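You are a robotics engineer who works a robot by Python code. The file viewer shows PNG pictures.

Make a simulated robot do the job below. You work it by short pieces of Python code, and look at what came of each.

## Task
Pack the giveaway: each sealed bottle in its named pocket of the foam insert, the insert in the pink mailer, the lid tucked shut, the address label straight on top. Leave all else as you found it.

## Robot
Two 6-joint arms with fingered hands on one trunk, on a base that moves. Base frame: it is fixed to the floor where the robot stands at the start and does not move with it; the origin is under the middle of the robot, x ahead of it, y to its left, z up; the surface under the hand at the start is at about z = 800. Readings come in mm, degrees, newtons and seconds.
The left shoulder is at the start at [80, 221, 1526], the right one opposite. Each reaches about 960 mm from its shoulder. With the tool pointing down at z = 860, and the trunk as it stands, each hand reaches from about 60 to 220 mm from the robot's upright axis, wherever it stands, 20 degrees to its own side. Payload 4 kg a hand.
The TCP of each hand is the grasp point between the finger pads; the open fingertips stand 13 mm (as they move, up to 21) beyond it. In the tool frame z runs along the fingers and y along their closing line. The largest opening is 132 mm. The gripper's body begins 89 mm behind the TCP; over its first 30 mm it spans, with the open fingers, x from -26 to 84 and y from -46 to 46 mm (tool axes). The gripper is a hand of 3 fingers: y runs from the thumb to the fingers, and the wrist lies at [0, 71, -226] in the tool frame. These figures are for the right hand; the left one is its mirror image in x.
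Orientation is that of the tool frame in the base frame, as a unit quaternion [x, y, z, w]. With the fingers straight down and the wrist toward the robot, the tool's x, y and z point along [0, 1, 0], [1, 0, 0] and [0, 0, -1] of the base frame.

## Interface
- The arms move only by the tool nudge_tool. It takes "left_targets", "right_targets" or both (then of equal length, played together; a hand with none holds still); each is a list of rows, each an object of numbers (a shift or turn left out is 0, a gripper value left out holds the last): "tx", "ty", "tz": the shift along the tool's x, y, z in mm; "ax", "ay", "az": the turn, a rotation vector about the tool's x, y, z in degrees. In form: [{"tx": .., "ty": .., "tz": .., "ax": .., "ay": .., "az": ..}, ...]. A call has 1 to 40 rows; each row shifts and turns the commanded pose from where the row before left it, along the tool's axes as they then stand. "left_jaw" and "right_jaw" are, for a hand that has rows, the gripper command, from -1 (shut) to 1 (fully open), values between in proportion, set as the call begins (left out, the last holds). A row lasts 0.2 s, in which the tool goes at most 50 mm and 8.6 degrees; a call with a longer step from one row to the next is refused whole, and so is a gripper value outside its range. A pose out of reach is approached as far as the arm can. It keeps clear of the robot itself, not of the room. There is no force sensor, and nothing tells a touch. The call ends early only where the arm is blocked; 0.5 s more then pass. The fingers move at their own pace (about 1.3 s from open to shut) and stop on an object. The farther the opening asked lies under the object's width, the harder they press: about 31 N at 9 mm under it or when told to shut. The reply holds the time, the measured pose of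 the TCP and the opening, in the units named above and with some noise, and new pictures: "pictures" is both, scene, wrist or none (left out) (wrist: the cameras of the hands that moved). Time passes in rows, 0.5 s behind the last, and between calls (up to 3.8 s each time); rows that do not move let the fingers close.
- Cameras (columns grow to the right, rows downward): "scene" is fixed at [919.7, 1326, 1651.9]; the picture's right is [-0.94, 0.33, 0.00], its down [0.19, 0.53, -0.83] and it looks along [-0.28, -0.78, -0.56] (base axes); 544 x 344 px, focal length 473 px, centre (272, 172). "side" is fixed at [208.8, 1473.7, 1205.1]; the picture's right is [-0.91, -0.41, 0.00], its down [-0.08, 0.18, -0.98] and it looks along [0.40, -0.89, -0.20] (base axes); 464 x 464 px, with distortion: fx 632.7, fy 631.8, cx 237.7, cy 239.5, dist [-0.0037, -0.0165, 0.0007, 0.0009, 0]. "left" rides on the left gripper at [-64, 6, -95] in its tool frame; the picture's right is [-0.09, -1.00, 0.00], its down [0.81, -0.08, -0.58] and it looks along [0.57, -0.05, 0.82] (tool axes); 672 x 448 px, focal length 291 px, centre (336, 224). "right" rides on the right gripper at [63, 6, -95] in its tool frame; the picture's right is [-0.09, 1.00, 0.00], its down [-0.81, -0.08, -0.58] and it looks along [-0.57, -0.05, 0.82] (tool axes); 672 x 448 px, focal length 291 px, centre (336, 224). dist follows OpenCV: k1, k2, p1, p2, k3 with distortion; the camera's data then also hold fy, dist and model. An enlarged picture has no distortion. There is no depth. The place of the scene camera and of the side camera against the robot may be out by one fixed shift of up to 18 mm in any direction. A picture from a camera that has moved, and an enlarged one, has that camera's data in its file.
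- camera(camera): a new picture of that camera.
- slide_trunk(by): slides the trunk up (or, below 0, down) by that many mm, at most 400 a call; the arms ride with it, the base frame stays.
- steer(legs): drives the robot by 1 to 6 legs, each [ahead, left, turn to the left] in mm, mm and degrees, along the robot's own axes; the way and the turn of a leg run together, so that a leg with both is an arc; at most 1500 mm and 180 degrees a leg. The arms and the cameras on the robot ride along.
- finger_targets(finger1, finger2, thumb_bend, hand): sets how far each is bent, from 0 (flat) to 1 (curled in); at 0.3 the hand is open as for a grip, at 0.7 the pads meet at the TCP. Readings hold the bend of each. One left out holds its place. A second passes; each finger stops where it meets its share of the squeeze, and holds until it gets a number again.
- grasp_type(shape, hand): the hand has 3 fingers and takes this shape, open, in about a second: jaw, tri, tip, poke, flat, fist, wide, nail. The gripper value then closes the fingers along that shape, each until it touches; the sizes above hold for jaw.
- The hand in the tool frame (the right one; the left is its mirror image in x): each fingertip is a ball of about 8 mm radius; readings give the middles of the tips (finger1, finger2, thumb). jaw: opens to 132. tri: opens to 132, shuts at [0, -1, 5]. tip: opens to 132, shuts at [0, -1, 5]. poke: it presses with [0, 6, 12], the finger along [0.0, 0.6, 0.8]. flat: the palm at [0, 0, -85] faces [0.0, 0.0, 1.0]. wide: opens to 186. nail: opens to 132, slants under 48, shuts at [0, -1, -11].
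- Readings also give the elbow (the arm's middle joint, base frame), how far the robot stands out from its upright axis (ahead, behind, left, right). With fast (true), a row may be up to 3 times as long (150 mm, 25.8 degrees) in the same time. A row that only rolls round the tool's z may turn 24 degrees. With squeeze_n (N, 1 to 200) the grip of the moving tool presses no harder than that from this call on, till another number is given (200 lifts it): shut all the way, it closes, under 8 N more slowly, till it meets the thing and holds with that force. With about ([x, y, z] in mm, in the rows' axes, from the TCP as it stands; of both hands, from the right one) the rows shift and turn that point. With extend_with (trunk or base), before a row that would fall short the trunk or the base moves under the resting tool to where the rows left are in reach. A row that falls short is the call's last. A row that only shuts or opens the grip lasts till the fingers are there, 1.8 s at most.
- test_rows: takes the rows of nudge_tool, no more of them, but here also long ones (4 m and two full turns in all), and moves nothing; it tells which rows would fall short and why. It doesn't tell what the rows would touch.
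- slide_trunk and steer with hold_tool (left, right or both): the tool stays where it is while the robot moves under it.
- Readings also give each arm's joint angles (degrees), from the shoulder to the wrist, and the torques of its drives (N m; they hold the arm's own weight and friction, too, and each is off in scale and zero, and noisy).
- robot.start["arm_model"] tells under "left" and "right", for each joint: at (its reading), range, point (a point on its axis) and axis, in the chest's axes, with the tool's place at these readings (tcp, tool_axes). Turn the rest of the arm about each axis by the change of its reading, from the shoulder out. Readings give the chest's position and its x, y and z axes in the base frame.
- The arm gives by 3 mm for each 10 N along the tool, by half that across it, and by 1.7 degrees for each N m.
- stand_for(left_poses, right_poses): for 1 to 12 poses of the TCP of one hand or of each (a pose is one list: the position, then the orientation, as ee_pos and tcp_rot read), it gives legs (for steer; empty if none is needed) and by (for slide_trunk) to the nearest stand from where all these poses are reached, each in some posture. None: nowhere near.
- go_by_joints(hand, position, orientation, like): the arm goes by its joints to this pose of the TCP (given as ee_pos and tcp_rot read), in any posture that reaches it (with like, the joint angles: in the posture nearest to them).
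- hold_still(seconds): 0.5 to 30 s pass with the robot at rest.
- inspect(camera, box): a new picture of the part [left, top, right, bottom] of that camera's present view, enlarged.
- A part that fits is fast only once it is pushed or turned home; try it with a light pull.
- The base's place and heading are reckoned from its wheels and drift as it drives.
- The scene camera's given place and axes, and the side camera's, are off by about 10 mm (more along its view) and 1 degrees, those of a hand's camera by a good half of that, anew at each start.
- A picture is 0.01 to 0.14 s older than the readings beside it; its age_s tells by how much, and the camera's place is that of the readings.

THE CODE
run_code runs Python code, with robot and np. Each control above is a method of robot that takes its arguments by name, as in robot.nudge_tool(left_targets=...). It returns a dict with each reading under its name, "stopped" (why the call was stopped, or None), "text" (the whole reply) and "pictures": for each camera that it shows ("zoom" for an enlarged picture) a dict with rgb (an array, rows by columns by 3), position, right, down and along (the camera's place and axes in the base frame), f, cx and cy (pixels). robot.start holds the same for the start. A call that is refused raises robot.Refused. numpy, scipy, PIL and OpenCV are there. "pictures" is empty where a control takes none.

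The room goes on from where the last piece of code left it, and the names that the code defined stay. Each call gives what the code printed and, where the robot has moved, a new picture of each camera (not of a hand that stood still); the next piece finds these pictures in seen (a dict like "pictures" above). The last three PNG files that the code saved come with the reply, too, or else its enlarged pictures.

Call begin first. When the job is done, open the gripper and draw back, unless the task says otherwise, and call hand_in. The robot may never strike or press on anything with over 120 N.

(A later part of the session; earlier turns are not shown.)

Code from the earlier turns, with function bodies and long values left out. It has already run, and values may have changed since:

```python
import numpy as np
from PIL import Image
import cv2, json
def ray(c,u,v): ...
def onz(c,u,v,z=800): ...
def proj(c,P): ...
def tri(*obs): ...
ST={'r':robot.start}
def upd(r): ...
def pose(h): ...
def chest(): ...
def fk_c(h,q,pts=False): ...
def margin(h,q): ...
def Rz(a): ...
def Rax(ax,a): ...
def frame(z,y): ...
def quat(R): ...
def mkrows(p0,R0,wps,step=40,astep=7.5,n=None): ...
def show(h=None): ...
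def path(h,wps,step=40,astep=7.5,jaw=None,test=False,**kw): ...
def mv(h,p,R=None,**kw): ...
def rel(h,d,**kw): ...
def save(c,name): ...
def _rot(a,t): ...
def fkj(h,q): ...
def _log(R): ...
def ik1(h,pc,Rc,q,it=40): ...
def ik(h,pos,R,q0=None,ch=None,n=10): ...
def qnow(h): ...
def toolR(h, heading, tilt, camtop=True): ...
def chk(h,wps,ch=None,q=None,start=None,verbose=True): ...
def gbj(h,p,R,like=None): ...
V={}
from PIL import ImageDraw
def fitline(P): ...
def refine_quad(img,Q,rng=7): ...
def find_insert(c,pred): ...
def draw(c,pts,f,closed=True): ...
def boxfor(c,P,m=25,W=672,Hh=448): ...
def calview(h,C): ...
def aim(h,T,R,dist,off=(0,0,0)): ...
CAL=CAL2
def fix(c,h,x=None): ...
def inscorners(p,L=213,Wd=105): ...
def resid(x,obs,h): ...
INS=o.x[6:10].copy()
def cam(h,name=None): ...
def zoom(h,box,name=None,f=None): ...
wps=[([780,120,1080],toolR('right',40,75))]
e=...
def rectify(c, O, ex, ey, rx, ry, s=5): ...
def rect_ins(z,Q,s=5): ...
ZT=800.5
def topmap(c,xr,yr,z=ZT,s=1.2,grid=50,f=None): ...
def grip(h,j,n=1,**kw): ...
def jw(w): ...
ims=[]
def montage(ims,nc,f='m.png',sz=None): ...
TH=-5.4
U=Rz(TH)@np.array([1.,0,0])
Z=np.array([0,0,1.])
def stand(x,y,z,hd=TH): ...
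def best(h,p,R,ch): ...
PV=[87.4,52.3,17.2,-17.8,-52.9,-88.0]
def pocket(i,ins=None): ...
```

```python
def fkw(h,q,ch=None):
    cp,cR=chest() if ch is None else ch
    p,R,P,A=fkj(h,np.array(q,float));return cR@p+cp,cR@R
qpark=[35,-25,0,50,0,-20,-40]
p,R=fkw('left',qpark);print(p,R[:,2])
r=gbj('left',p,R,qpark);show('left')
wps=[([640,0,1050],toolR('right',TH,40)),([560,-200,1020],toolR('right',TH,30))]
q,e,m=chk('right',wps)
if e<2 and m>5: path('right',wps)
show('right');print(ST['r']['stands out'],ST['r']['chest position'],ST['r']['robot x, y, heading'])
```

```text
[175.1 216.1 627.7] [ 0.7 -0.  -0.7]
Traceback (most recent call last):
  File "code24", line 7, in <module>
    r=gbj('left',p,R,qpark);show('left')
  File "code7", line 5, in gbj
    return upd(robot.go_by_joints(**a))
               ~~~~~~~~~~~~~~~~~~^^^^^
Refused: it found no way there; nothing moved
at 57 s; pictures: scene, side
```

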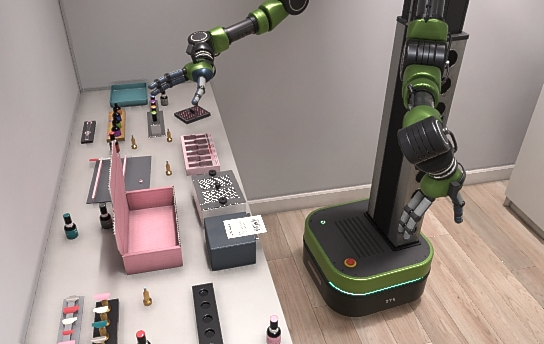

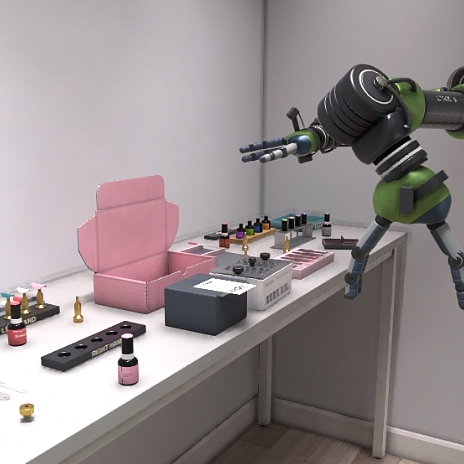

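```python
def jwps(h,qs,q0=None,dq=6):
    q0=qnow(h) if q0 is None else np.array(q0,float);out=[]
    for q1 in qs:
        q1=np.array(q1,float);k=max(1,int(np.ceil(np.abs(q1-q0).max()/dq)))
        out+=[fkw(h,q0+(q1-q0)*i/k) for i in range(1,k+1)];q0=q1
    return out
for qpark in ([70,-15,0,60,0,-50,-60],[60,-20,0,60,-20,-50,-60]):
    w=jwps('left',[qpark]);print([np.round(p).tolist() for p,R in w[::3]],w[-1][0]);path('left',w,step=48,astep=8.4,test=True)
```

```text
[[315.0, 688.0, 930.0], [281.0, 611.0, 809.0], [252.0, 511.0, 721.0], [226.0, 401.0, 668.0]] [216.5 364.2 658.8]
every row is in reach
left fingertips at the last pose, as now bent (base frame): [[276.0, 366.0, 691.0], [272.0, 390.0, 689.0], [165.0, 352.0, 608.0]]
[[314.0, 684.0, 928.0], [269.0, 595.0, 798.0], [219.0, 475.0, 701.0], [167.0, 335.0, 644.0]] [149.2 286.4 634.3]
every row is in reach
left fingertips at the last pose, as now bent (base frame): [[210.0, 262.0, 651.0], [215.0, 285.0, 649.0], [87.0, 301.0, 598.0]]
at 57 s; pictures: scene, side
```

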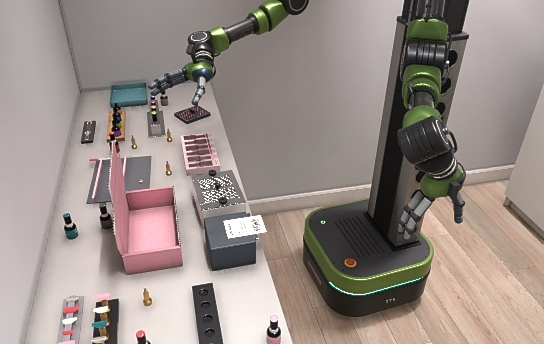

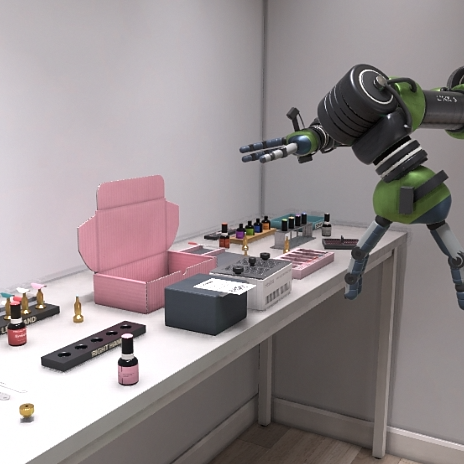

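```python
qpark=[85,-15,0,55,-20,-55,-20]
w=jwps('left',[qpark]);print([np.round(p).tolist() for p,R in w[::3]],w[-1][0]);t=path('left',w,step=48,astep=8.4,test=True)
if 'every row' in t['text']:
    path('left',w,step=48,astep=8.4,jaw=-0.5);show('left')
    wps=[([640,0,1050],toolR('right',TH,40)),([560,-200,1020],toolR('right',TH,30))]
    q,e,m=chk('right',wps)
    if e<2 and m>5: path('right',wps)
    show('right');print(ST['r']['stands out'],ST['r']['chest position'],ST['r']['robot x, y, heading'])
```

```text
[[292.0, 699.0, 925.0], [195.0, 636.0, 789.0], [121.0, 523.0, 687.0], [79.0, 376.0, 628.0]] [ 79.  376.2 627.7]
every row is in reach
left fingertips at the last pose, as now bent (base frame): [[132.0, 418.0, 639.0], [113.0, 434.0, 642.0], [35.0, 328.0, 595.0]]
left [ 80.1 375.6 625.7] z [0.144, 0.334, -0.931] y [0.63, 0.695, 0.347] w 32.4 q [85.2, -15.0, 0.0, 54.8, -19.9, -54.4, -20.3]
  wp [ 640.    0. 1050.] q [-22.1  10.4   0.   96.6  23.8 -58.1  98.9] err 0.2 margin 48.0
  wp [ 560. -200. 1020.] q [  5.8  -1.6   0.  109.7  40.8 -81.2  82. ] err 0.2 margin 33.8
right [ 560.  -199.2 1020.5] z [0.495, -0.044, -0.868] y [-0.093, -0.996, -0.002] w 131.8 q [6.2, -1.8, 0.0, 110.2, 41.1, -81.7, 81.9]
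[582.0, 290.0, 421.0, 321.0] [2.0, 1.1, 1521.1] [-0.4, -2.5, -0.1]
at 65 s; pictures: scene, right, left, side
```

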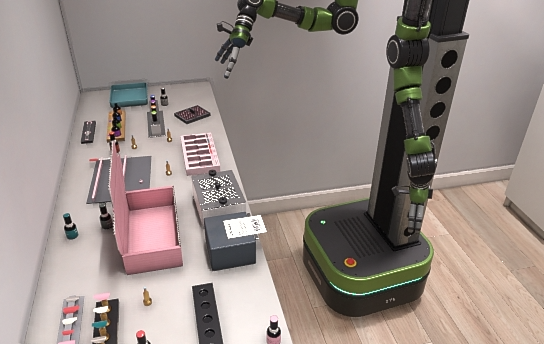

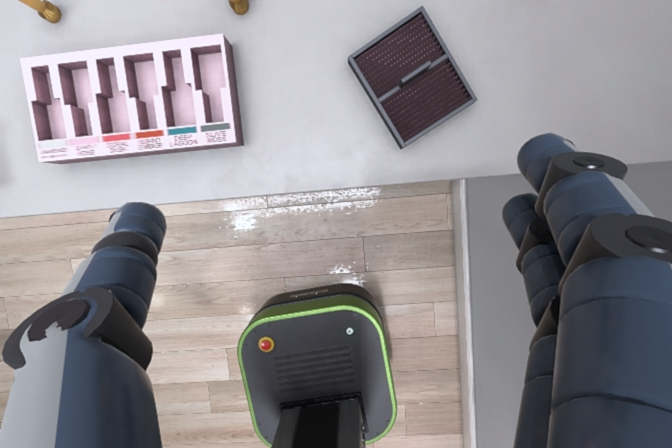

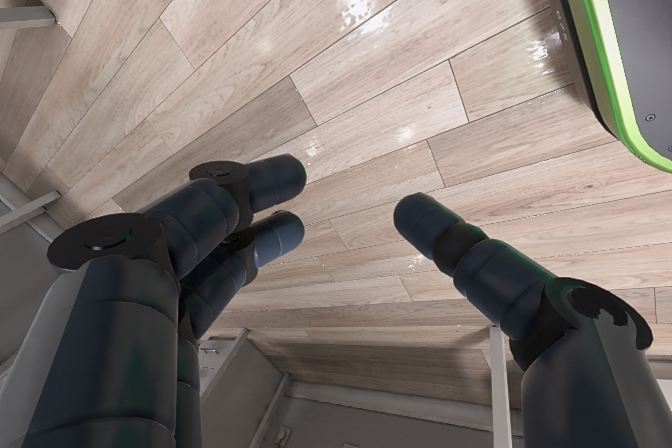

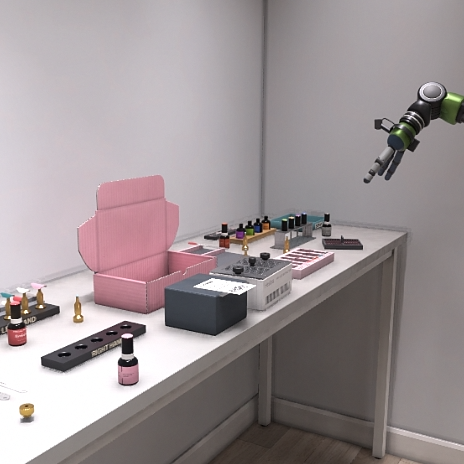

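```python
REF={}
for k,(cn,b) in dict(s1=('scene',[50,70,280,220]),s2=('scene',[40,180,290,344]),d1=('side',[0,230,180,450]),d2=('side',[170,170,410,330])).items():
    REF[k]=(cn,b,zoom(cn,b))
def basepose(): return np.array(ST['r']['robot x, y, heading'],float)
def drive(x,y,hd=TH,**kw):
    b=basepose();d=Rz(-b[2])@np.array([x-b[0],y-b[1],0]);t=hd-b[2]
    if abs(t)>1.0:
        d2=Rz(-hd)@np.array([x-b[0],y-b[1],0]);legs=[[0,0,float(t)],[float(d2[0]),float(d2[1]),0]]
    else: legs=[[float(d[0]),float(d[1]),float(t)]]
    r=upd(robot.steer(legs=legs,**kw));print('base',r['robot x, y, heading']);return r
drive(200,40)
upd(robot.slide_trunk(by=-30));print(ST['r']['chest position'])
def go(h,wps,mm=3,**kw):
    q,e,m=chk(h,wps,verbose=False)
    if e>3 or m<mm:
        chk(h,wps);raise RuntimeError('path check failed')
    r=path(h,wps,**kw);return r
go('right',[([660,-390,930],toolR('right',TH-15,55))]);upd(robot.hold_still(seconds=0.5));show('right')
c=cam('right','d1');P=[757,-427,836]
zoom('right',boxfor(c,[[757,-427,800],[757,-427,875]],35),'d1z','a.png')
```

```text
base [194.4, 43.2, -5.6]
[196.4, 43.9, 1489.9]
right [ 660.6 -386.5  929.9] z [0.765, -0.285, -0.578] y [-0.35, -0.937, -0.001] w 131.8 q [39.2, -12.9, 0.0, 99.9, 63.3, -70.5, 30.8]
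at 71 s; pictures: scene, right, left, side, a.png
```

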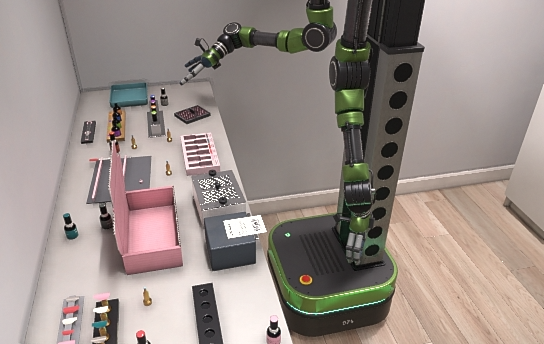

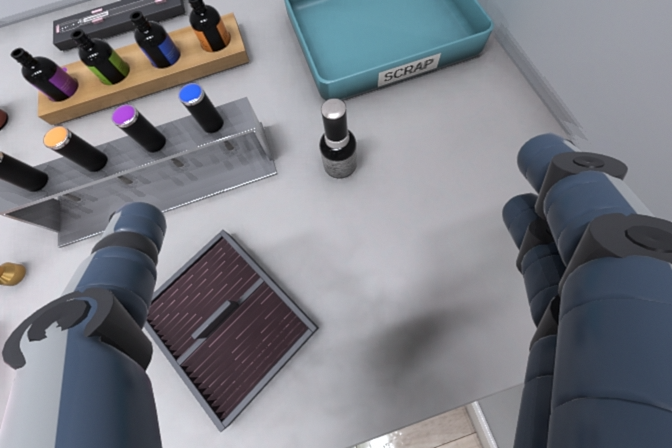

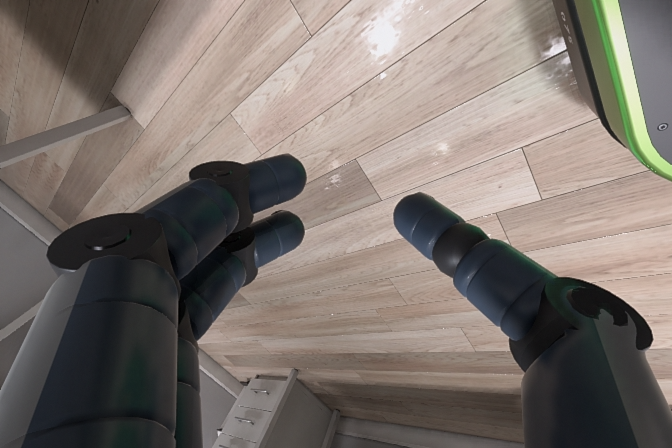

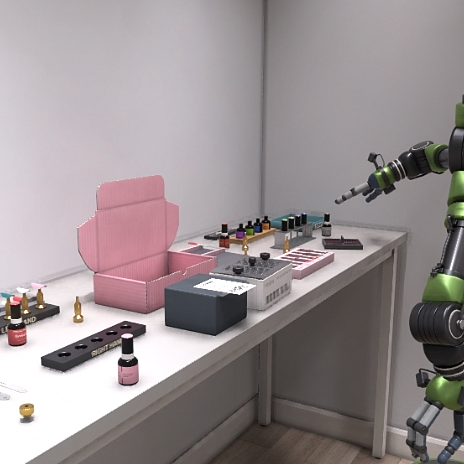

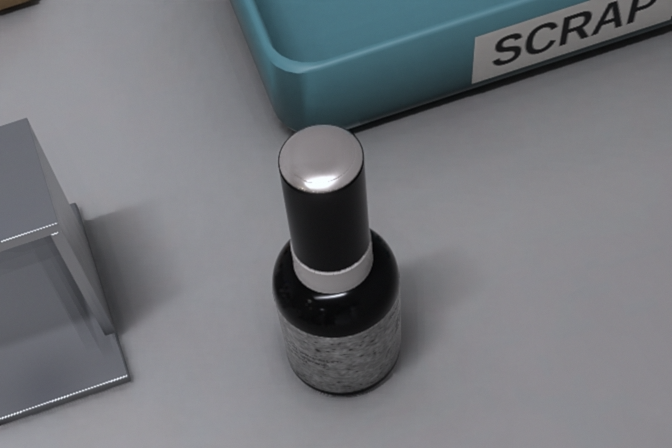

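```python
go('right',[([700,-330,900],toolR('right',TH-45,80))]);upd(robot.hold_still(seconds=0.5));show('right')
c=cam('right','d2')
zoom('right',boxfor(c,[[757,-427,800],[757,-427,875]],25),'d2z','a.png')
```

```text
wp [ 700. -330.  900.] q [ -1.9 -12.5   0.   75.7 164.  -19.6 -97. ] err 128.1 margin 0.0
Traceback (most recent call last):
  File "code28", line 2, in <module>
    go('right',[([700,-330,900],toolR('right',TH-45,80))]);upd(robot.hold_still(seconds=0.5));show('right')
    ~~^^^^^^^^^^^^^^^^^^^^^^^^^^^^^^^^^^^^^^^^^^^^^^^^^^^^
  File "code27", line 17, in go
    chk(h,wps);raise RuntimeError('path check failed')
               ^^^^^^^^^^^^^^^^^^^^^^^^^^^^^^^^^^^^^^^
RuntimeError: path check failed
at 71 s; pictures: none, as the robot has not moved
```

```python
Rp=toolR('right',TH-45,0)
go('right',[([700,-400,950],toolR('right',TH-25,25)),([757,-427,930],Rp)],jaw=jw(70));upd(robot.hold_still(seconds=0.5));show('right')
c=cam('right','d2')
zoom('right',boxfor(c,[[757,-427,800],[757,-427,875]],25),'d2z','a.png')
```

```text
right [ 754.7 -430.6  929.4] z [0.0, -0.009, -1.0] y [-0.767, -0.642, 0.006] w 68.9 q [27.9, 24.0, 0.0, 71.0, 38.1, -82.8, 105.9]
at 75 s; pictures: scene, right, side, a.png
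```

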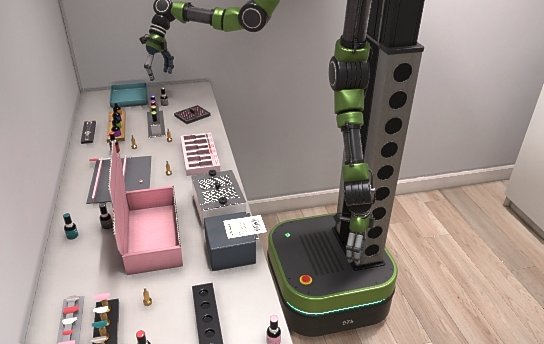

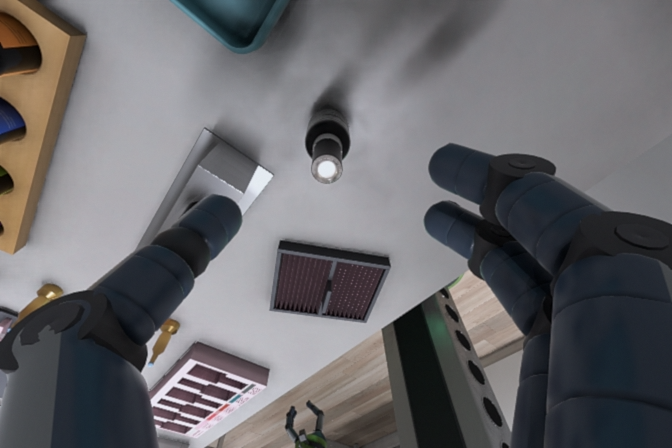

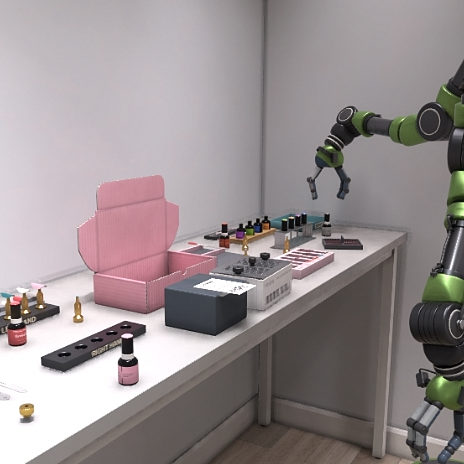

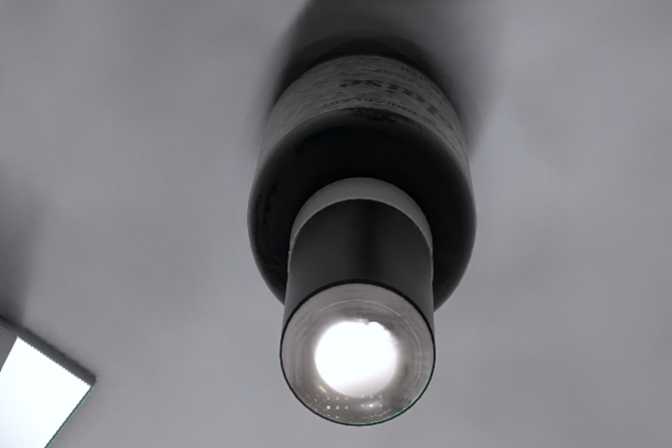

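```python
P,e=tri((V['d1z'],321,158),(V['d2z'],358,353));print(P,e)
for k,w in (('d1z',86),('d2z',156)):
    c=V[k];print('cap dia',w*((P-c['position'])@c['along'])/c['f'])
def circ(cen,ax,r,n=48):
    ax=np.array(ax,float);ax/=np.linalg.norm(ax);a=np.cross(ax,[0.3,0.5,0.81]);a/=np.linalg.norm(a);b=np.cross(ax,a);t=np.linspace(0,2*np.pi,n+1)
    return np.array(cen)+r*(np.cos(t)[:,None]*a+np.sin(t)[:,None]*b)
PROF=[(0.5,14.5),(32,14.5),(40,8.8),(46,8.8),(71,8.3)]
def overlay(c,curves,f=None,col=(0,255,0),im=None):
    im=Image.fromarray(np.asarray(c['rgb']).astype(np.uint8)) if im is None else im;d=ImageDraw.Draw(im)
    for cv in curves:d.line([tuple(proj(c,p)) for p in cv],fill=col)
    if f:im.save(f)
    return im
def botc(B,ax=Z): return [circ(np.array(B)+np.array(ax)*h,ax,r) for h,r in PROF]
B=np.r_[P[:2],ZT]
montage([overlay(V['d1z'],botc(B)),overlay(V['d2z'],botc(B))],2)
```

```text
[ 752.4 -424.   870.4] [0.4 0.4]
cap dia 16.74793743032719
cap dia 16.89301458638929
at 75 s; pictures: m.png
```

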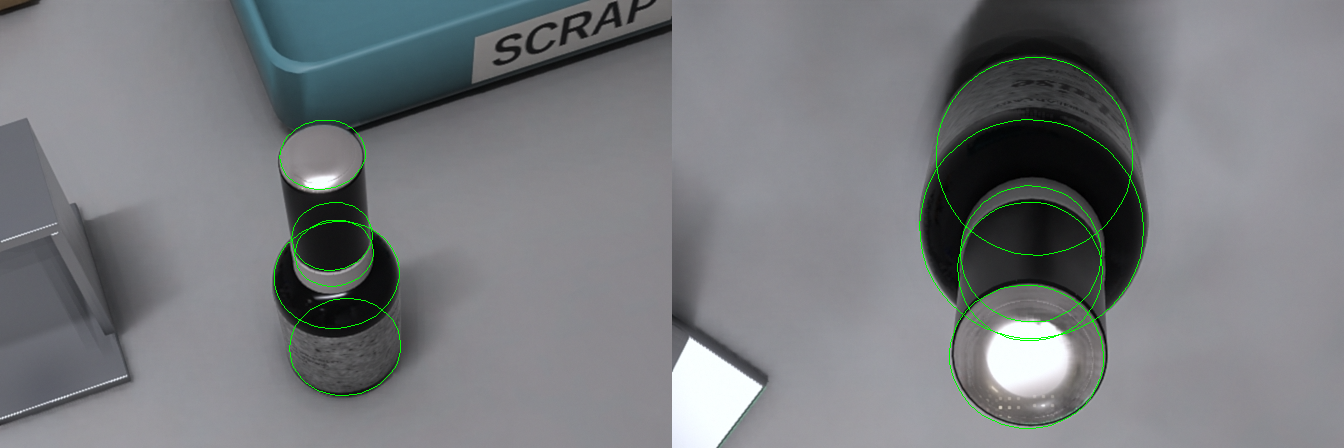

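```python
def perr(h,p,R):
    p0,R0=pose(h);return np.linalg.norm(p0-p),np.degrees(np.linalg.norm(_log(R0.T@R)))
def settle(h,p,R,tol=0.8,atol=0.35,n=3,**kw):
    p=np.array(p,float)
    for i in range(n):
        e,a=perr(h,p,R)
        if e<tol and a<atol:break
        r=path(h,[(p,R)],step=10,astep=3,**kw)
        if r.get('stopped'):break
    e,a=perr(h,p,R);print('settled',round(e,1),round(a,2))
def tips(h):
    p,R=pose(h);return np.array([p+R@np.array(t) for t in ST['r'][h+'_fingertips']])
Pb=P.copy()
T=np.r_[Pb[:2],ZT+63]-2.6*Rp[:,1]
mv('right',T+[0,0,35],Rp,jaw=jw(45),step=15);settle('right',T+[0,0,35],Rp)
mv('right',T,Rp,step=10);settle('right',T,Rp);show('right');print(tips('right'))
zoom('right',[230,110,450,290],None,'a.png')
```

```text
settled 1.3 0.36
settled 0.5 0.32
right [ 754.6 -422.2  863.9] z [0.003, -0.004, -1.0] y [-0.768, -0.64, 0.0] w 44.2 q [27.2, 24.6, 0.0, 59.2, 39.5, -73.7, 99.5]
[[ 739.7 -450.7  859.1]
 [ 724.1 -432.5  859.1]
 [ 778.3 -402.5  859.8]]
at 81 s; pictures: scene, right, side, a.png
```

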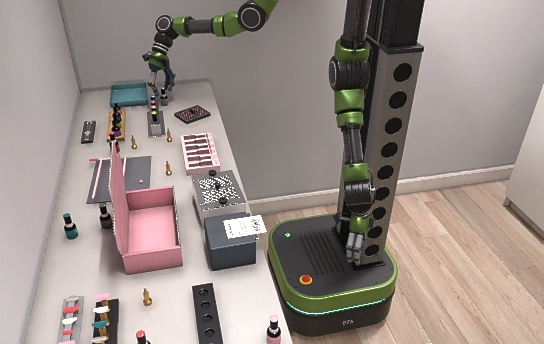

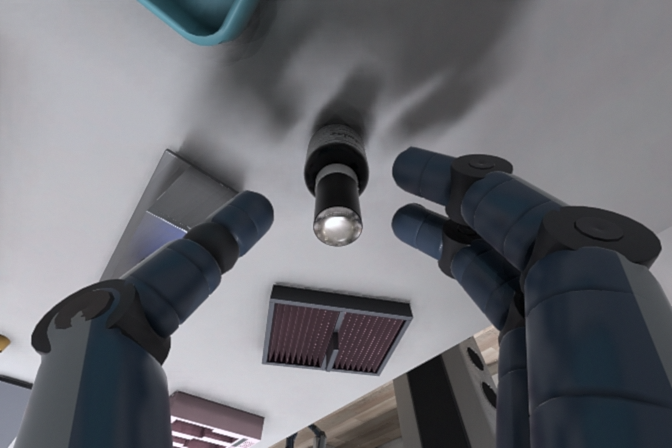

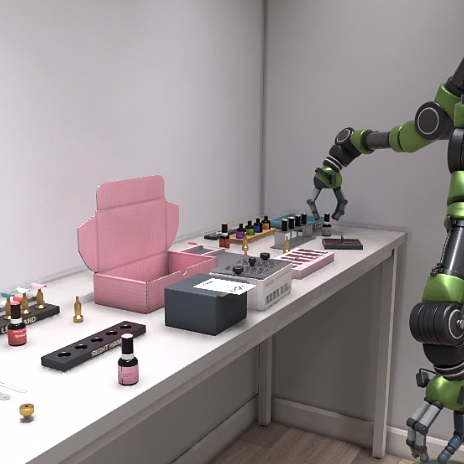

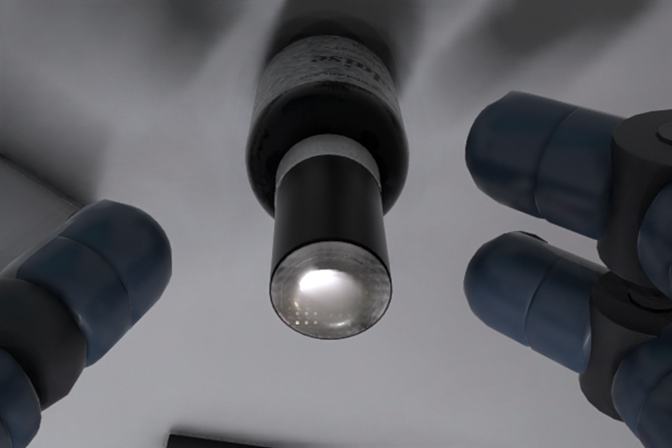

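```python
def tipc(h,c): return [circ(t,t-c['position'],8) for t in tips(h)]
c=zoom('right',[230,110,450,290]);im1=overlay(c,botc(B)+tipc('right',c))
r=grip('right',-1,n=2,squeeze_n=8);r=upd(robot.hold_still(seconds=0.5));print(r['right_grip_width'],r['right_fingertips'],r['right_bend'])
c=zoom('right',[230,110,450,290]);im2=overlay(c,botc(B)+tipc('right',c))
montage([im1,im2],2)
```

```text
7.8 [[12.2, 10.6, 5.7], [-12.2, 13.5, 4.6], [-0.4, -12.2, 4.5]] [0.68, 0.67, 0.68]
at 84 s; pictures: scene, right, side, m.png
```

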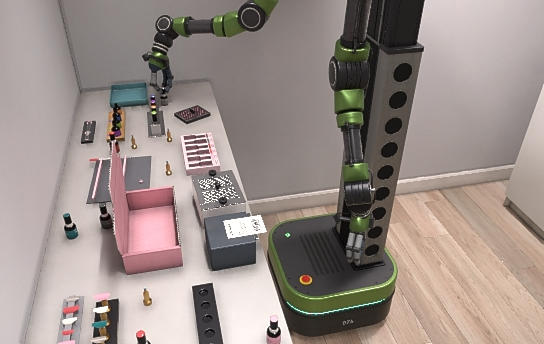

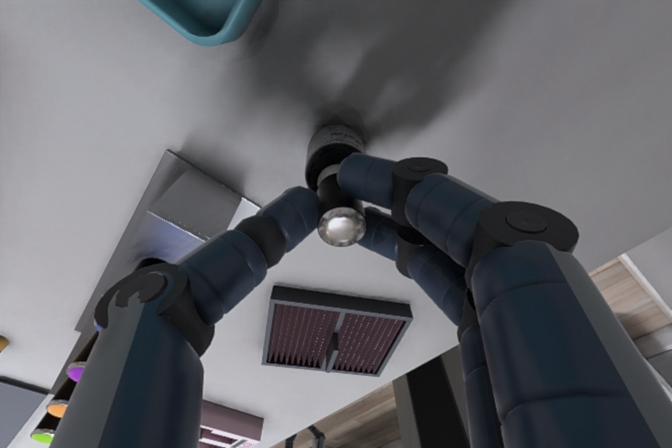

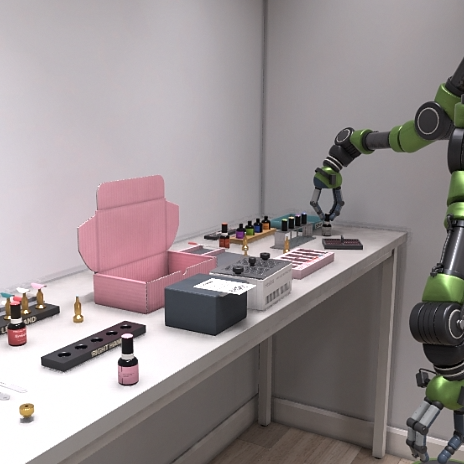

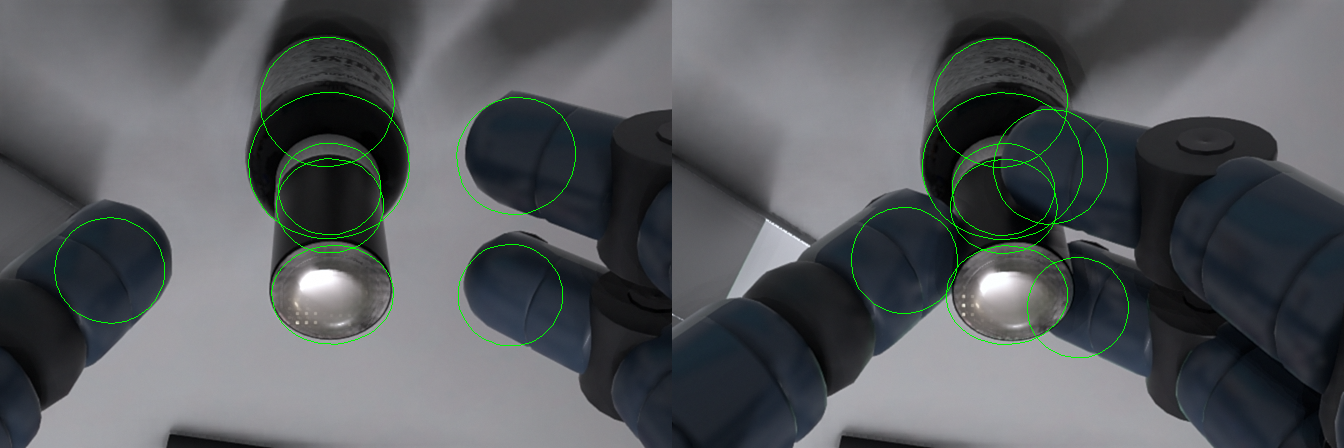

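```python
zg=pose('right')[0][2]
rel('right',[0,0,15],step=5);go('right',[(T+[0,0,70],Rp)],step=20);print(ST['r']['right_grip_width'])
STG=np.array([632.,-172,0])
Rs=toolR('right',TH-20,0)
go('right',[([680,-300,zg+70],Rp),(np.r_[STG[:2],zg+50],Rs)],step=25,astep=5);show('right')
zoom('right',[230,110,450,290],None,'a.png')
```

```text
7.7
right [ 627.8 -171.1  913.1] z [0.004, 0.001, -1.0] y [-0.425, -0.905, -0.003] w 7.7 q [3.3, -5.6, 0.0, 106.2, 38.2, -87.4, 109.2]
at 89 s; pictures: scene, right, side, a.png
```

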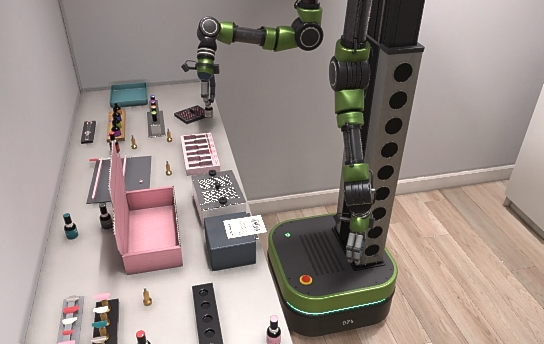

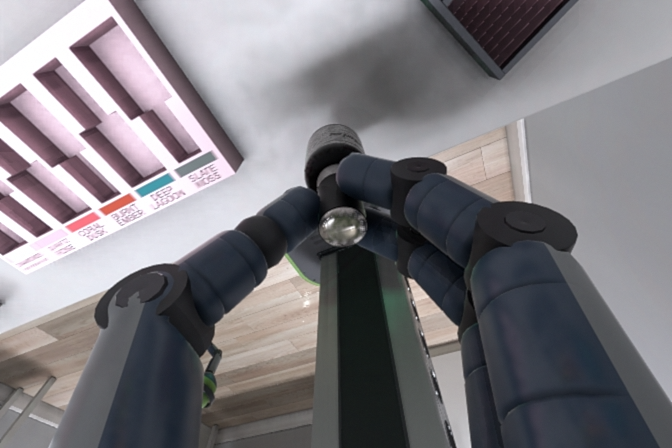

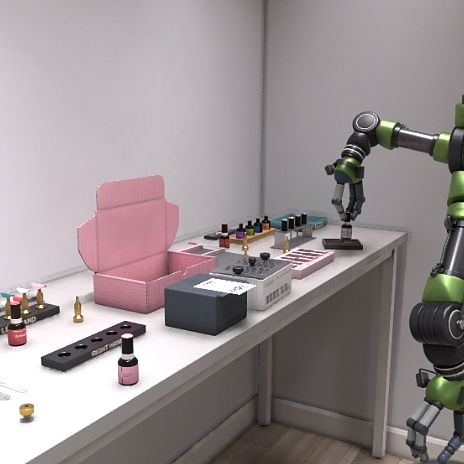

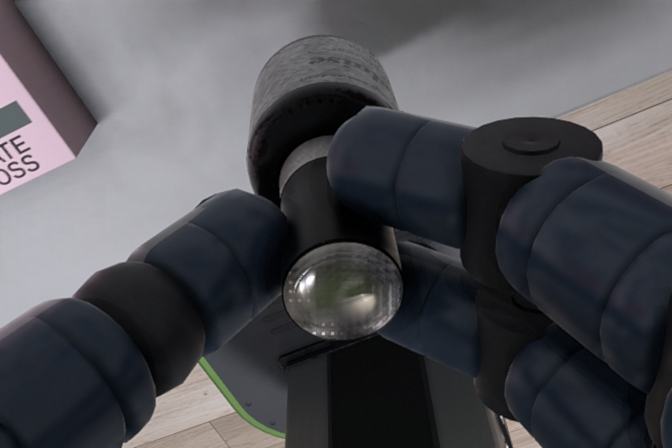

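```python
def setdown(h,xy,zg,R):
    T=np.r_[xy[:2],zg]
    mv(h,T+[0,0,8],R,step=12);settle(h,T+[0,0,8],R,tol=1.2,atol=.5,n=2)
    mv(h,T+[0,0,-0.5],R,step=3);show(h)
    grip(h,jw(22),n=2);grip(h,jw(50),n=2)
    mv(h,T+[0,0,60],R,step=15)
setdown('right',STG,zg,Rs);upd(robot.hold_still(seconds=0.5))
c=cam('right');z1=zoom('right',boxfor(c,[STG+[0,0,800],STG+[0,0,875]],25),'s1z')
Rg=toolR('right',TH,75)
pre=STG+[0,0,823]-Rg[:,2]*70+[0,0,15]
wps=[(STG+[-30,0,930],toolR('right',TH-10,25)),(STG+[-75,7,900],toolR('right',TH,55)),(pre,Rg)]
go('right',wps,jaw=jw(60));upd(robot.hold_still(seconds=0.5));show('right')
c=cam('right');z2=zoom('right',boxfor(c,[STG+[0,0,800],STG+[0,0,875]],25),'s2z')
montage([z1,z2],2)
```

```text
settled 1.9 0.55
right [ 632.6 -171.6  864.6] z [0.001, 0.004, -1.0] y [-0.433, -0.901, -0.004] w 6.6 q [3.4, -4.8, 0.0, 97.2, 38.7, -81.0, 104.6]
right [ 559.5 -167.3  904.7] z [0.789, -0.086, -0.608] y [-0.112, -0.994, -0.004] w 59.8 q [11.1, -37.0, 0.0, 111.5, 66.8, -53.7, 27.1]
at 101 s; pictures: scene, right, side, m.png
```

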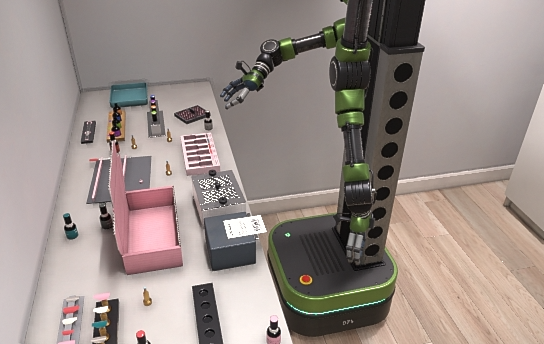

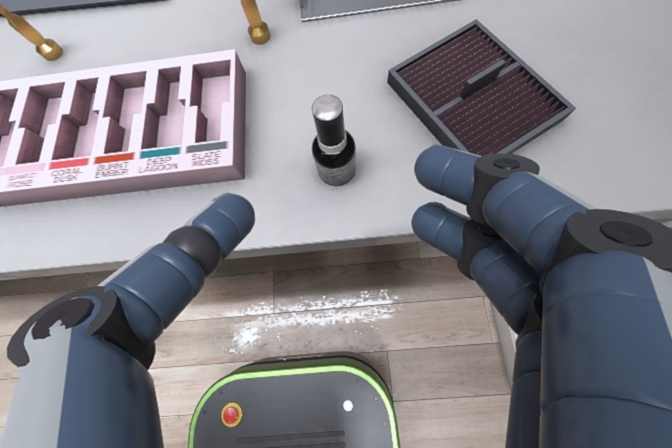

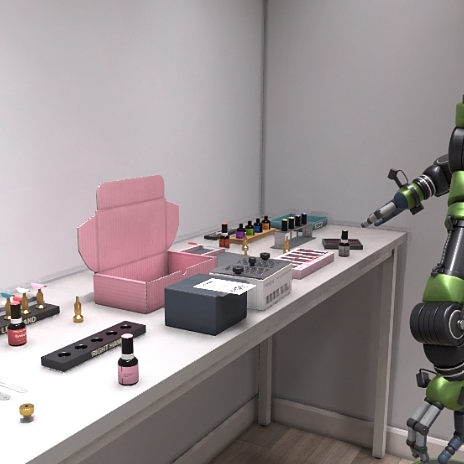

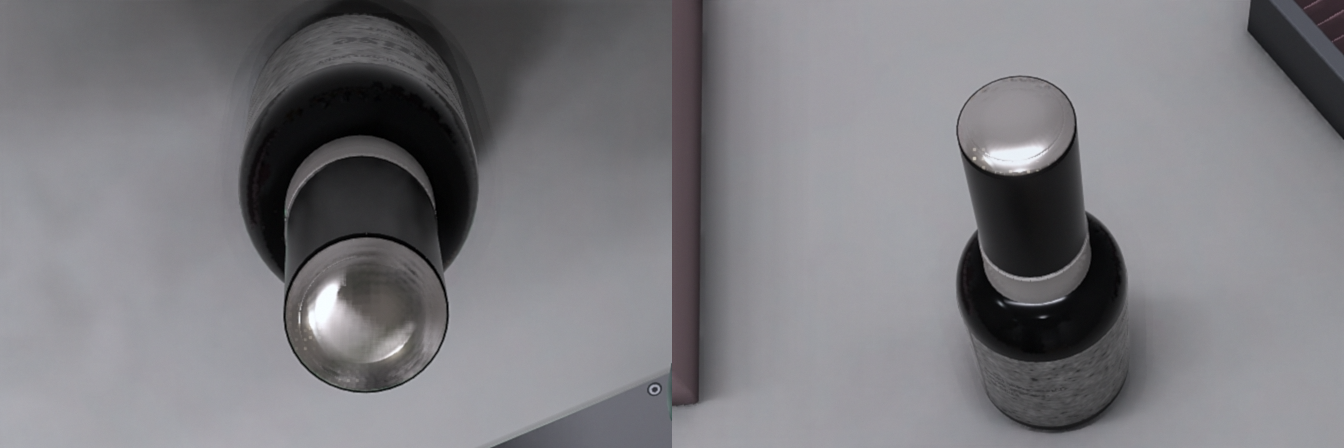

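```python
print(ST['r']['text'])
mv('right',pre,Rg,test=True)
STD=('time_s','left_','right_','trunk travel','robot x','stands out','chest ')
def upd(r):
    if 'right_ee_pos' in r or 'left_ee_pos' in r:
        d=dict(ST['r']); d.update(r); ST['r']=d
    if r.get('stopped'): print('STOPPED:',r['stopped'])
    for l in r.get('text','').split('\n'):
        if l.strip() and not l.startswith(STD):print('MSG:',l)
    return r
P,e=tri((V['s1z'],366,312),(V['s2z'],1017-672,125));print(P,e)
```

```text
time_s: 100.7
left_ee_pos: [308.6, 410.2, 595.8]
left_tcp_rot: [0.386, 0.904, 0.183, 0.018]
left_grip_width: 32.4
left_shape: jaw
left_bend: [0.6, 0.6, 0.61]
left_fingertips: [[-12.0, 24.0, 5.0], [11.8, 23.9, 5.2], [-0.2, -24.5, 3.5]]
left_joint angles: [84.9, -14.8, 0.0, 54.5, -19.9, -54.5, -20.0]
left_joint torques: [0.03, 2.2, 0.56, 3.27, -0.21, -0.23, 0.01]
left_elbow: [282.9, 196.9, 1117.4]
right_ee_pos: [559.5, -167.3, 904.7]
right_tcp_rot: [0.895, -0.051, 0.442, 0.023]
right_grip_width: 59.8
right_shape: jaw
right_bend: [0.52, 0.52, 0.52]
right_fingertips: [[11.7, 38.6, 5.1], [-11.6, 38.2, 4.9], [0.4, -39.1, 3.6]]
right_joint angles: [11.1, -37.0, 0.0, 111.5, 66.8, -53.7, 27.1]
right_joint torques: [-0.92, 0.1, -0.4, 9.24, 0.76, 0.34, 0.08]
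right_elbow: [67.3, -127.5, 1168.3]
trunk travel left (down, up): [-743.0, 97.0]
robot x, y, heading: [194.3, 43.2, -5.6]
stands out: [407.0, 290.0, 421.0, 309.0]
chest position: [196.0, 44.5, 1490.2]
chest axes: [[0.9957, -0.093, -0.0001], [0.093, 0.9957, -0.0002], [0.0001, 0.0001, 1.0]]
right hand would fall short: row 1, 2, 3 (row 1: the arm would meet the robot's body; short by 14.0 mm and 7.0 degrees; the last pose is in reach with the trunk moved by 50.0 mm; with extend_with the robot looks for a place from which the rows are in reach)
right fingertips at the last pose, as now bent (base frame): [[570.0, -204.0, 864.0], [564.0, -203.0, 841.0], [573.0, -127.0, 852.0]]
[ 630.5 -175.1  869.9] [0.6 0.6]
at 101 s; pictures: scene, side
```

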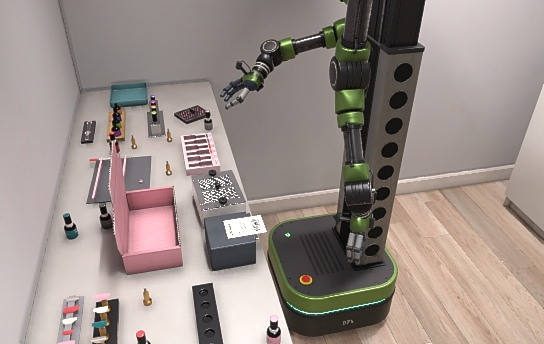

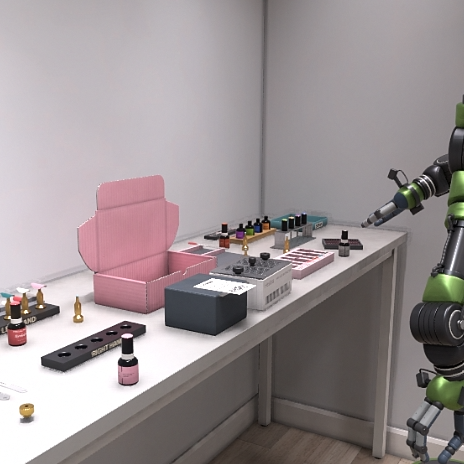

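```python
def go(h,wps,mm=2,step=40,astep=7.5,**kw):
    p0,R0=pose(h);rows=mkrows(p0,R0,wps,step,astep)
    tr=rows if len(rows)<=40 else mkrows(p0,R0,wps,500,60)[:40]
    t=robot.test_rows(**{h+'_targets':tr})['text']
    if 'every row' not in t:
        print(t);chk(h,wps);raise RuntimeError('path check failed')
    r=path(h,wps,step=step,astep=astep,**kw)
    e,a=perr(h,wps[-1][0],wps[-1][1] if wps[-1][1] is not None else pose(h)[1])
    if e>9 or a>3:print('OFF TARGET',e,a);show(h);raise RuntimeError('off target')
    return r
Pb=P.copy();B=np.r_[Pb[:2],ZT]
AL=75;Rg=toolR('right',TH,AL)
def sideT(B,Rg,hh=19.5,sh=6.5):
    # the bottle's axis point at height hh lies sh mm beyond the TCP along the fingers
    return B+[0,0,hh]-Rg[:,2]*sh
T=sideT(B,Rg)
go('right',[(T-25*U+[0,0,45],Rg)],step=20,astep=5);settle('right',T-25*U+[0,0,45],Rg,tol=1.5,atol=.5,n=1);show('right')
c=zoom('right',[200,90,470,270]);overlay(c,botc(B)+tipc('right',c),'a.png')
```

```text
MSG: right joints allow a turn about the tool's z of: [60.0, -270.0]
MSG: right joints allow a turn about the tool's z of: [60.0, -270.0]
settled 0.9 0.37
right [ 599.9 -172.9  866.6] z [0.961, -0.093, -0.262] y [-0.095, -0.995, 0.006] w 59.8 q [12.7, -27.5, 0.0, 85.1, 100.1, -53.2, -22.1]
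at 103 s; pictures: scene, right, side, a.png
```

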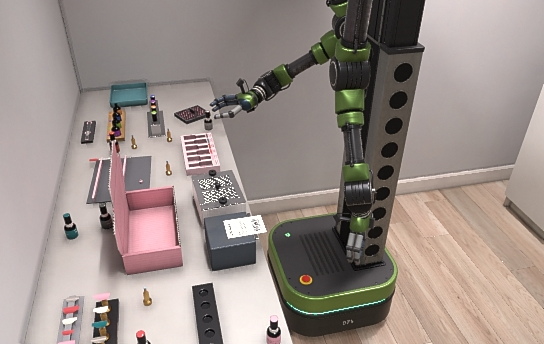

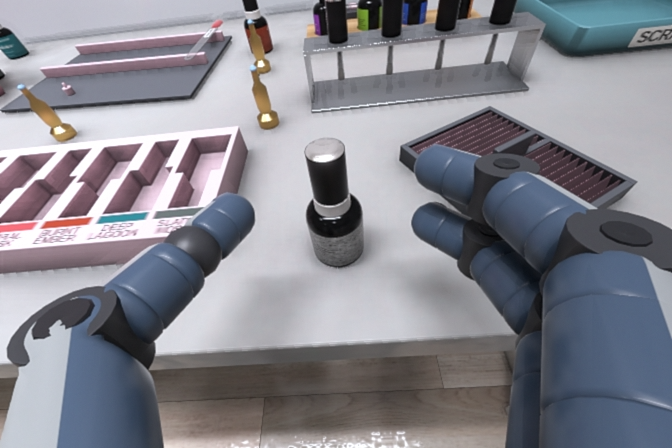

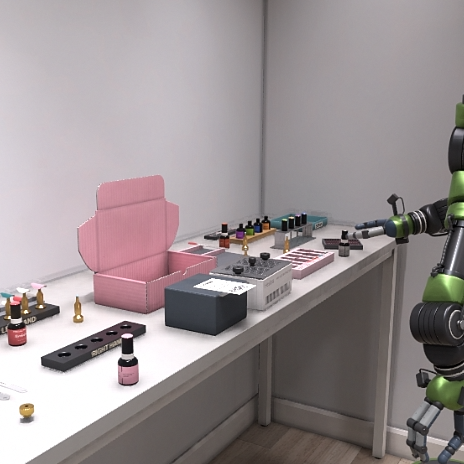

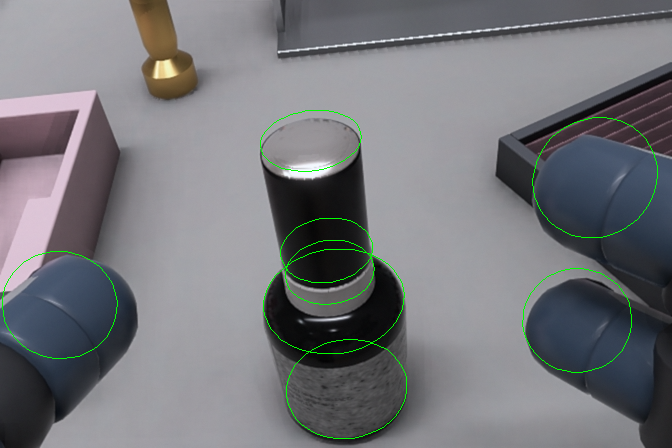

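```python
STD=STD+('right joints allow','left joints allow')
for i in range(6):
    r=upd(robot.hold_still(seconds=0.5));p,R=pose('right');c=robot.camera(camera='right');cc=c['pictures']['right']
    print(p,np.round(np.degrees(_log(Rg.T@R)),2).tolist(),'cam in tool',R.T@(cc['position']-p),np.round(R.T@cc['along'],4).tolist(),np.round(R.T@cc['right'],4).tolist(),r['right_fingertips'])
print(c.keys())
```

```text
[ 599.9 -172.8  866.7] [-0.11, -0.19, -0.3] cam in tool [ 61.5   6.9 -94. ] [-0.5731, -0.0563, 0.8175] [-0.0951, 0.9955, 0.0019] [[11.7, 38.6, 5.1], [-11.6, 38.2, 4.9], [0.4, -39.1, 3.6]]
[ 599.8 -172.8  866.6] [-0.11, -0.19, -0.3] cam in tool [ 61.6   6.8 -94.1] [-0.5731, -0.0564, 0.8175] [-0.0951, 0.9955, 0.002] [[11.7, 38.6, 5.1], [-11.6, 38.2, 4.9], [0.4, -39.1, 3.6]]
[ 599.8 -172.8  866.6] [-0.11, -0.19, -0.3] cam in tool [ 61.6   6.8 -94.1] [-0.5732, -0.0563, 0.8174] [-0.0951, 0.9955, 0.002] [[11.7, 38.6, 5.1], [-11.6, 38.2, 4.9], [0.4, -39.1, 3.6]]
[ 599.8 -172.8  866.6] [-0.11, -0.19, -0.3] cam in tool [ 61.6   6.8 -94.1] [-0.5731, -0.0564, 0.8175] [-0.0951, 0.9955, 0.002] [[11.7, 38.6, 5.1], [-11.6, 38.2, 4.9], [0.4, -39.1, 3.6]]
[ 599.8 -172.8  866.6] [-0.11, -0.19, -0.3] cam in tool [ 61.6   6.8 -94.1] [-0.5731, -0.0564, 0.8175] [-0.0951, 0.9955, 0.002] [[11.7, 38.6, 5.1], [-11.6, 38.2, 4.9], [0.4, -39.1, 3.6]]
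[ 599.8 -172.8  866.6] [-0.11, -0.19, -0.3] cam in tool [ 61.6   6.8 -94.1] [-0.5732, -0.0564, 0.8175] [-0.0951, 0.9955, 0.002] [[11.7, 38.6, 5.1], [-11.6, 38.2, 4.9], [0.4, -39.1, 3.6]]
dict_keys(['stopped', 'text', 'taken', 'pictures'])
at 106 s; pictures: scene, side
```

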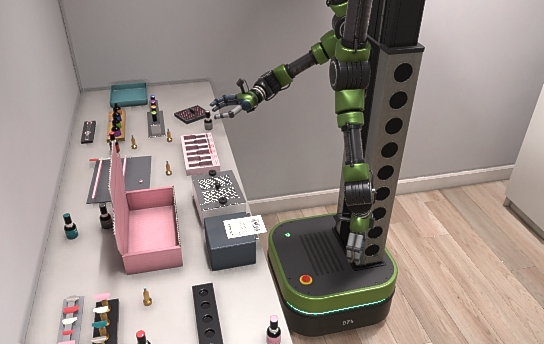

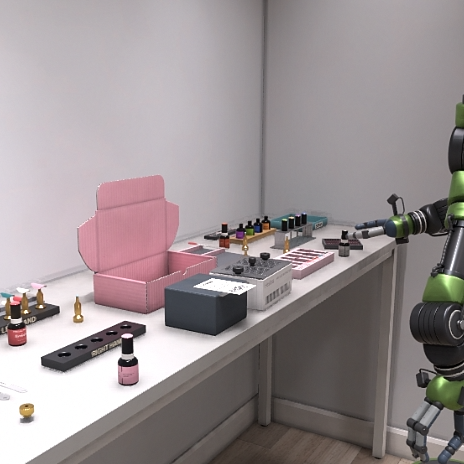

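```python
for h,z,Q in CAL[2:]:
    p,R=z['pose'];print(R.T@(z['position']-p))
ref=None
for i in range(6):
    r=upd(robot.nudge_tool(right_targets=[dict(tz=-3),dict(tz=3),dict(tz=0)]));p,R=pose('right');cc=robot.camera(camera='right')['pictures']['right']
    g=cv2.cvtColor(np.asarray(cc['rgb']),cv2.COLOR_RGB2GRAY).astype(np.float32)[20:280,280:400]
    if ref is None:ref=g
    sh=cv2.phaseCorrelate(ref,g)[0]
    print(p,np.round(np.degrees(_log(Rg.T@R)),2).tolist(),'cam',cc['position'],'pred px',np.round(proj(cc,Pb),2).tolist(),'shift',np.round(sh,2).tolist(),r['right_fingertips'][0])
```

```text
[ 64.5   5.7 -91.6]
[ 64.3   6.7 -94.2]
[ 62.9   5.4 -93.8]
[ 64.6   6.9 -95. ]
[ 62.1   7.5 -94.9]
[ 65.5   6.3 -93.6]
[ 599.7 -172.4  866.9] [-0.03, -0.13, -0.22] cam [ 524.8 -171.7  951. ] pred px [331.62, 158.61] shift [0.0, -0.0] [11.7, 38.6, 5.1]
[ 598.4 -173.2  865.6] [-0.03, -0.13, -0.22] cam [ 523.8 -173.1  952.5] pred px [328.54, 160.42] shift [-0.43, -0.97] [11.7, 38.6, 5.1]
[ 598.7 -172.4  865.9] [0.07, -0.2, -0.16] cam [ 524.5 -171.9  951.5] pred px [331.2, 159.65] shift [-0.23, -1.51] [11.7, 38.6, 5.1]
[ 598.6 -172.7  864.7] [-0.1, -0.13, -0.13] cam [ 525.4 -172.4  950.2] pred px [329.9, 158.5] shift [-1.14, -1.47] [11.7, 38.6, 5.1]
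[ 600.7 -173.3  865.4] [-0.1, -0.13, -0.13] cam [ 526.5 -172.6  950.4] pred px [329.93, 160.15] shift [-1.12, 0.03] [11.7, 38.6, 5.1]
[ 600.8 -173.3  865.9] [-0.1, -0.13, -0.13] cam [ 526.6 -172.7  950.9] pred px [329.89, 161.23] shift [-1.0, 0.96] [11.7, 38.6, 5.1]
at 111 s; pictures: scene, side
```

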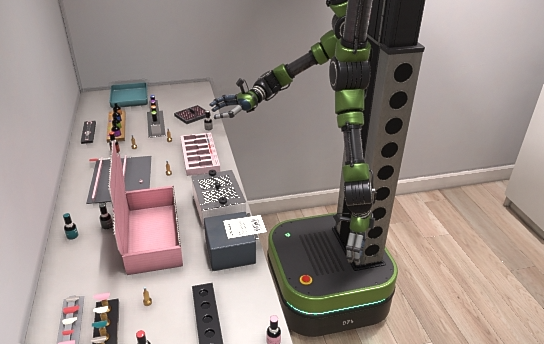

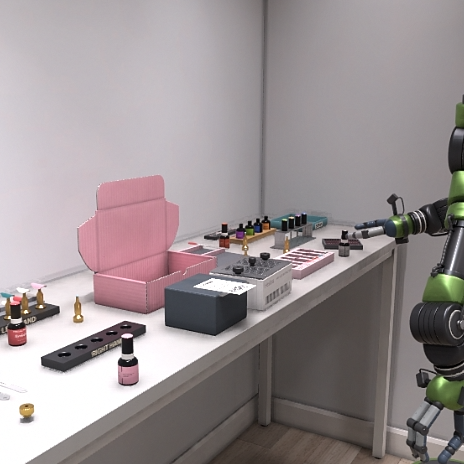

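```python
CT={'right':np.array([63.3,6.3,-94.5]),'left':np.array([-63.6,6.2,-94.7])}
def fuse(h):
    c=robot.camera(camera=h)['pictures'][h];r=ST['r']
    if r.get('_f'+h)==r['time_s']:return
    p,R=pose(h);p2=c['position']-R@CT[h];r[h+'_ee_pos']=((p+p2)/2).tolist();r['_f'+h]=r['time_s']
def settle(h,p,R,tol=0.9,atol=0.45,n=2,**kw):
    p=np.array(p,float)
    for i in range(n):
        fuse(h);e,a=perr(h,p,R)
        if e<tol and a<atol:break
        r=path(h,[(p,R)],step=10,astep=3,**kw)
        if r.get('stopped'):break
    fuse(h);e,a=perr(h,p,R);print('settled',round(e,1),round(a,2))
T=sideT(B,Rg,hh=22)
fuse('right');go('right',[(T+[0,0,12],Rg)],step=12,jaw=jw(50));settle('right',T+[0,0,12],Rg)
mv('right',T,Rg,step=4);fuse('right');show('right');print(tips('right'))
c=zoom('right',[200,110,470,290]);overlay(c,botc(B)+tipc('right',c),'a.png')
```

```text
settled 0.8 0.3
right [ 624.7 -175.2  825.3] z [0.961, -0.097, -0.26] y [-0.102, -0.995, -0.005] w 50.2 q [10.2, -20.2, 0.0, 72.1, 106.9, -52.5, -29.8]
[[ 629.4 -209.   835.8]
 [ 623.  -208.2  812.3]
 [ 632.1 -141.6  825.2]]
at 115 s; pictures: scene, right, side, a.png
```

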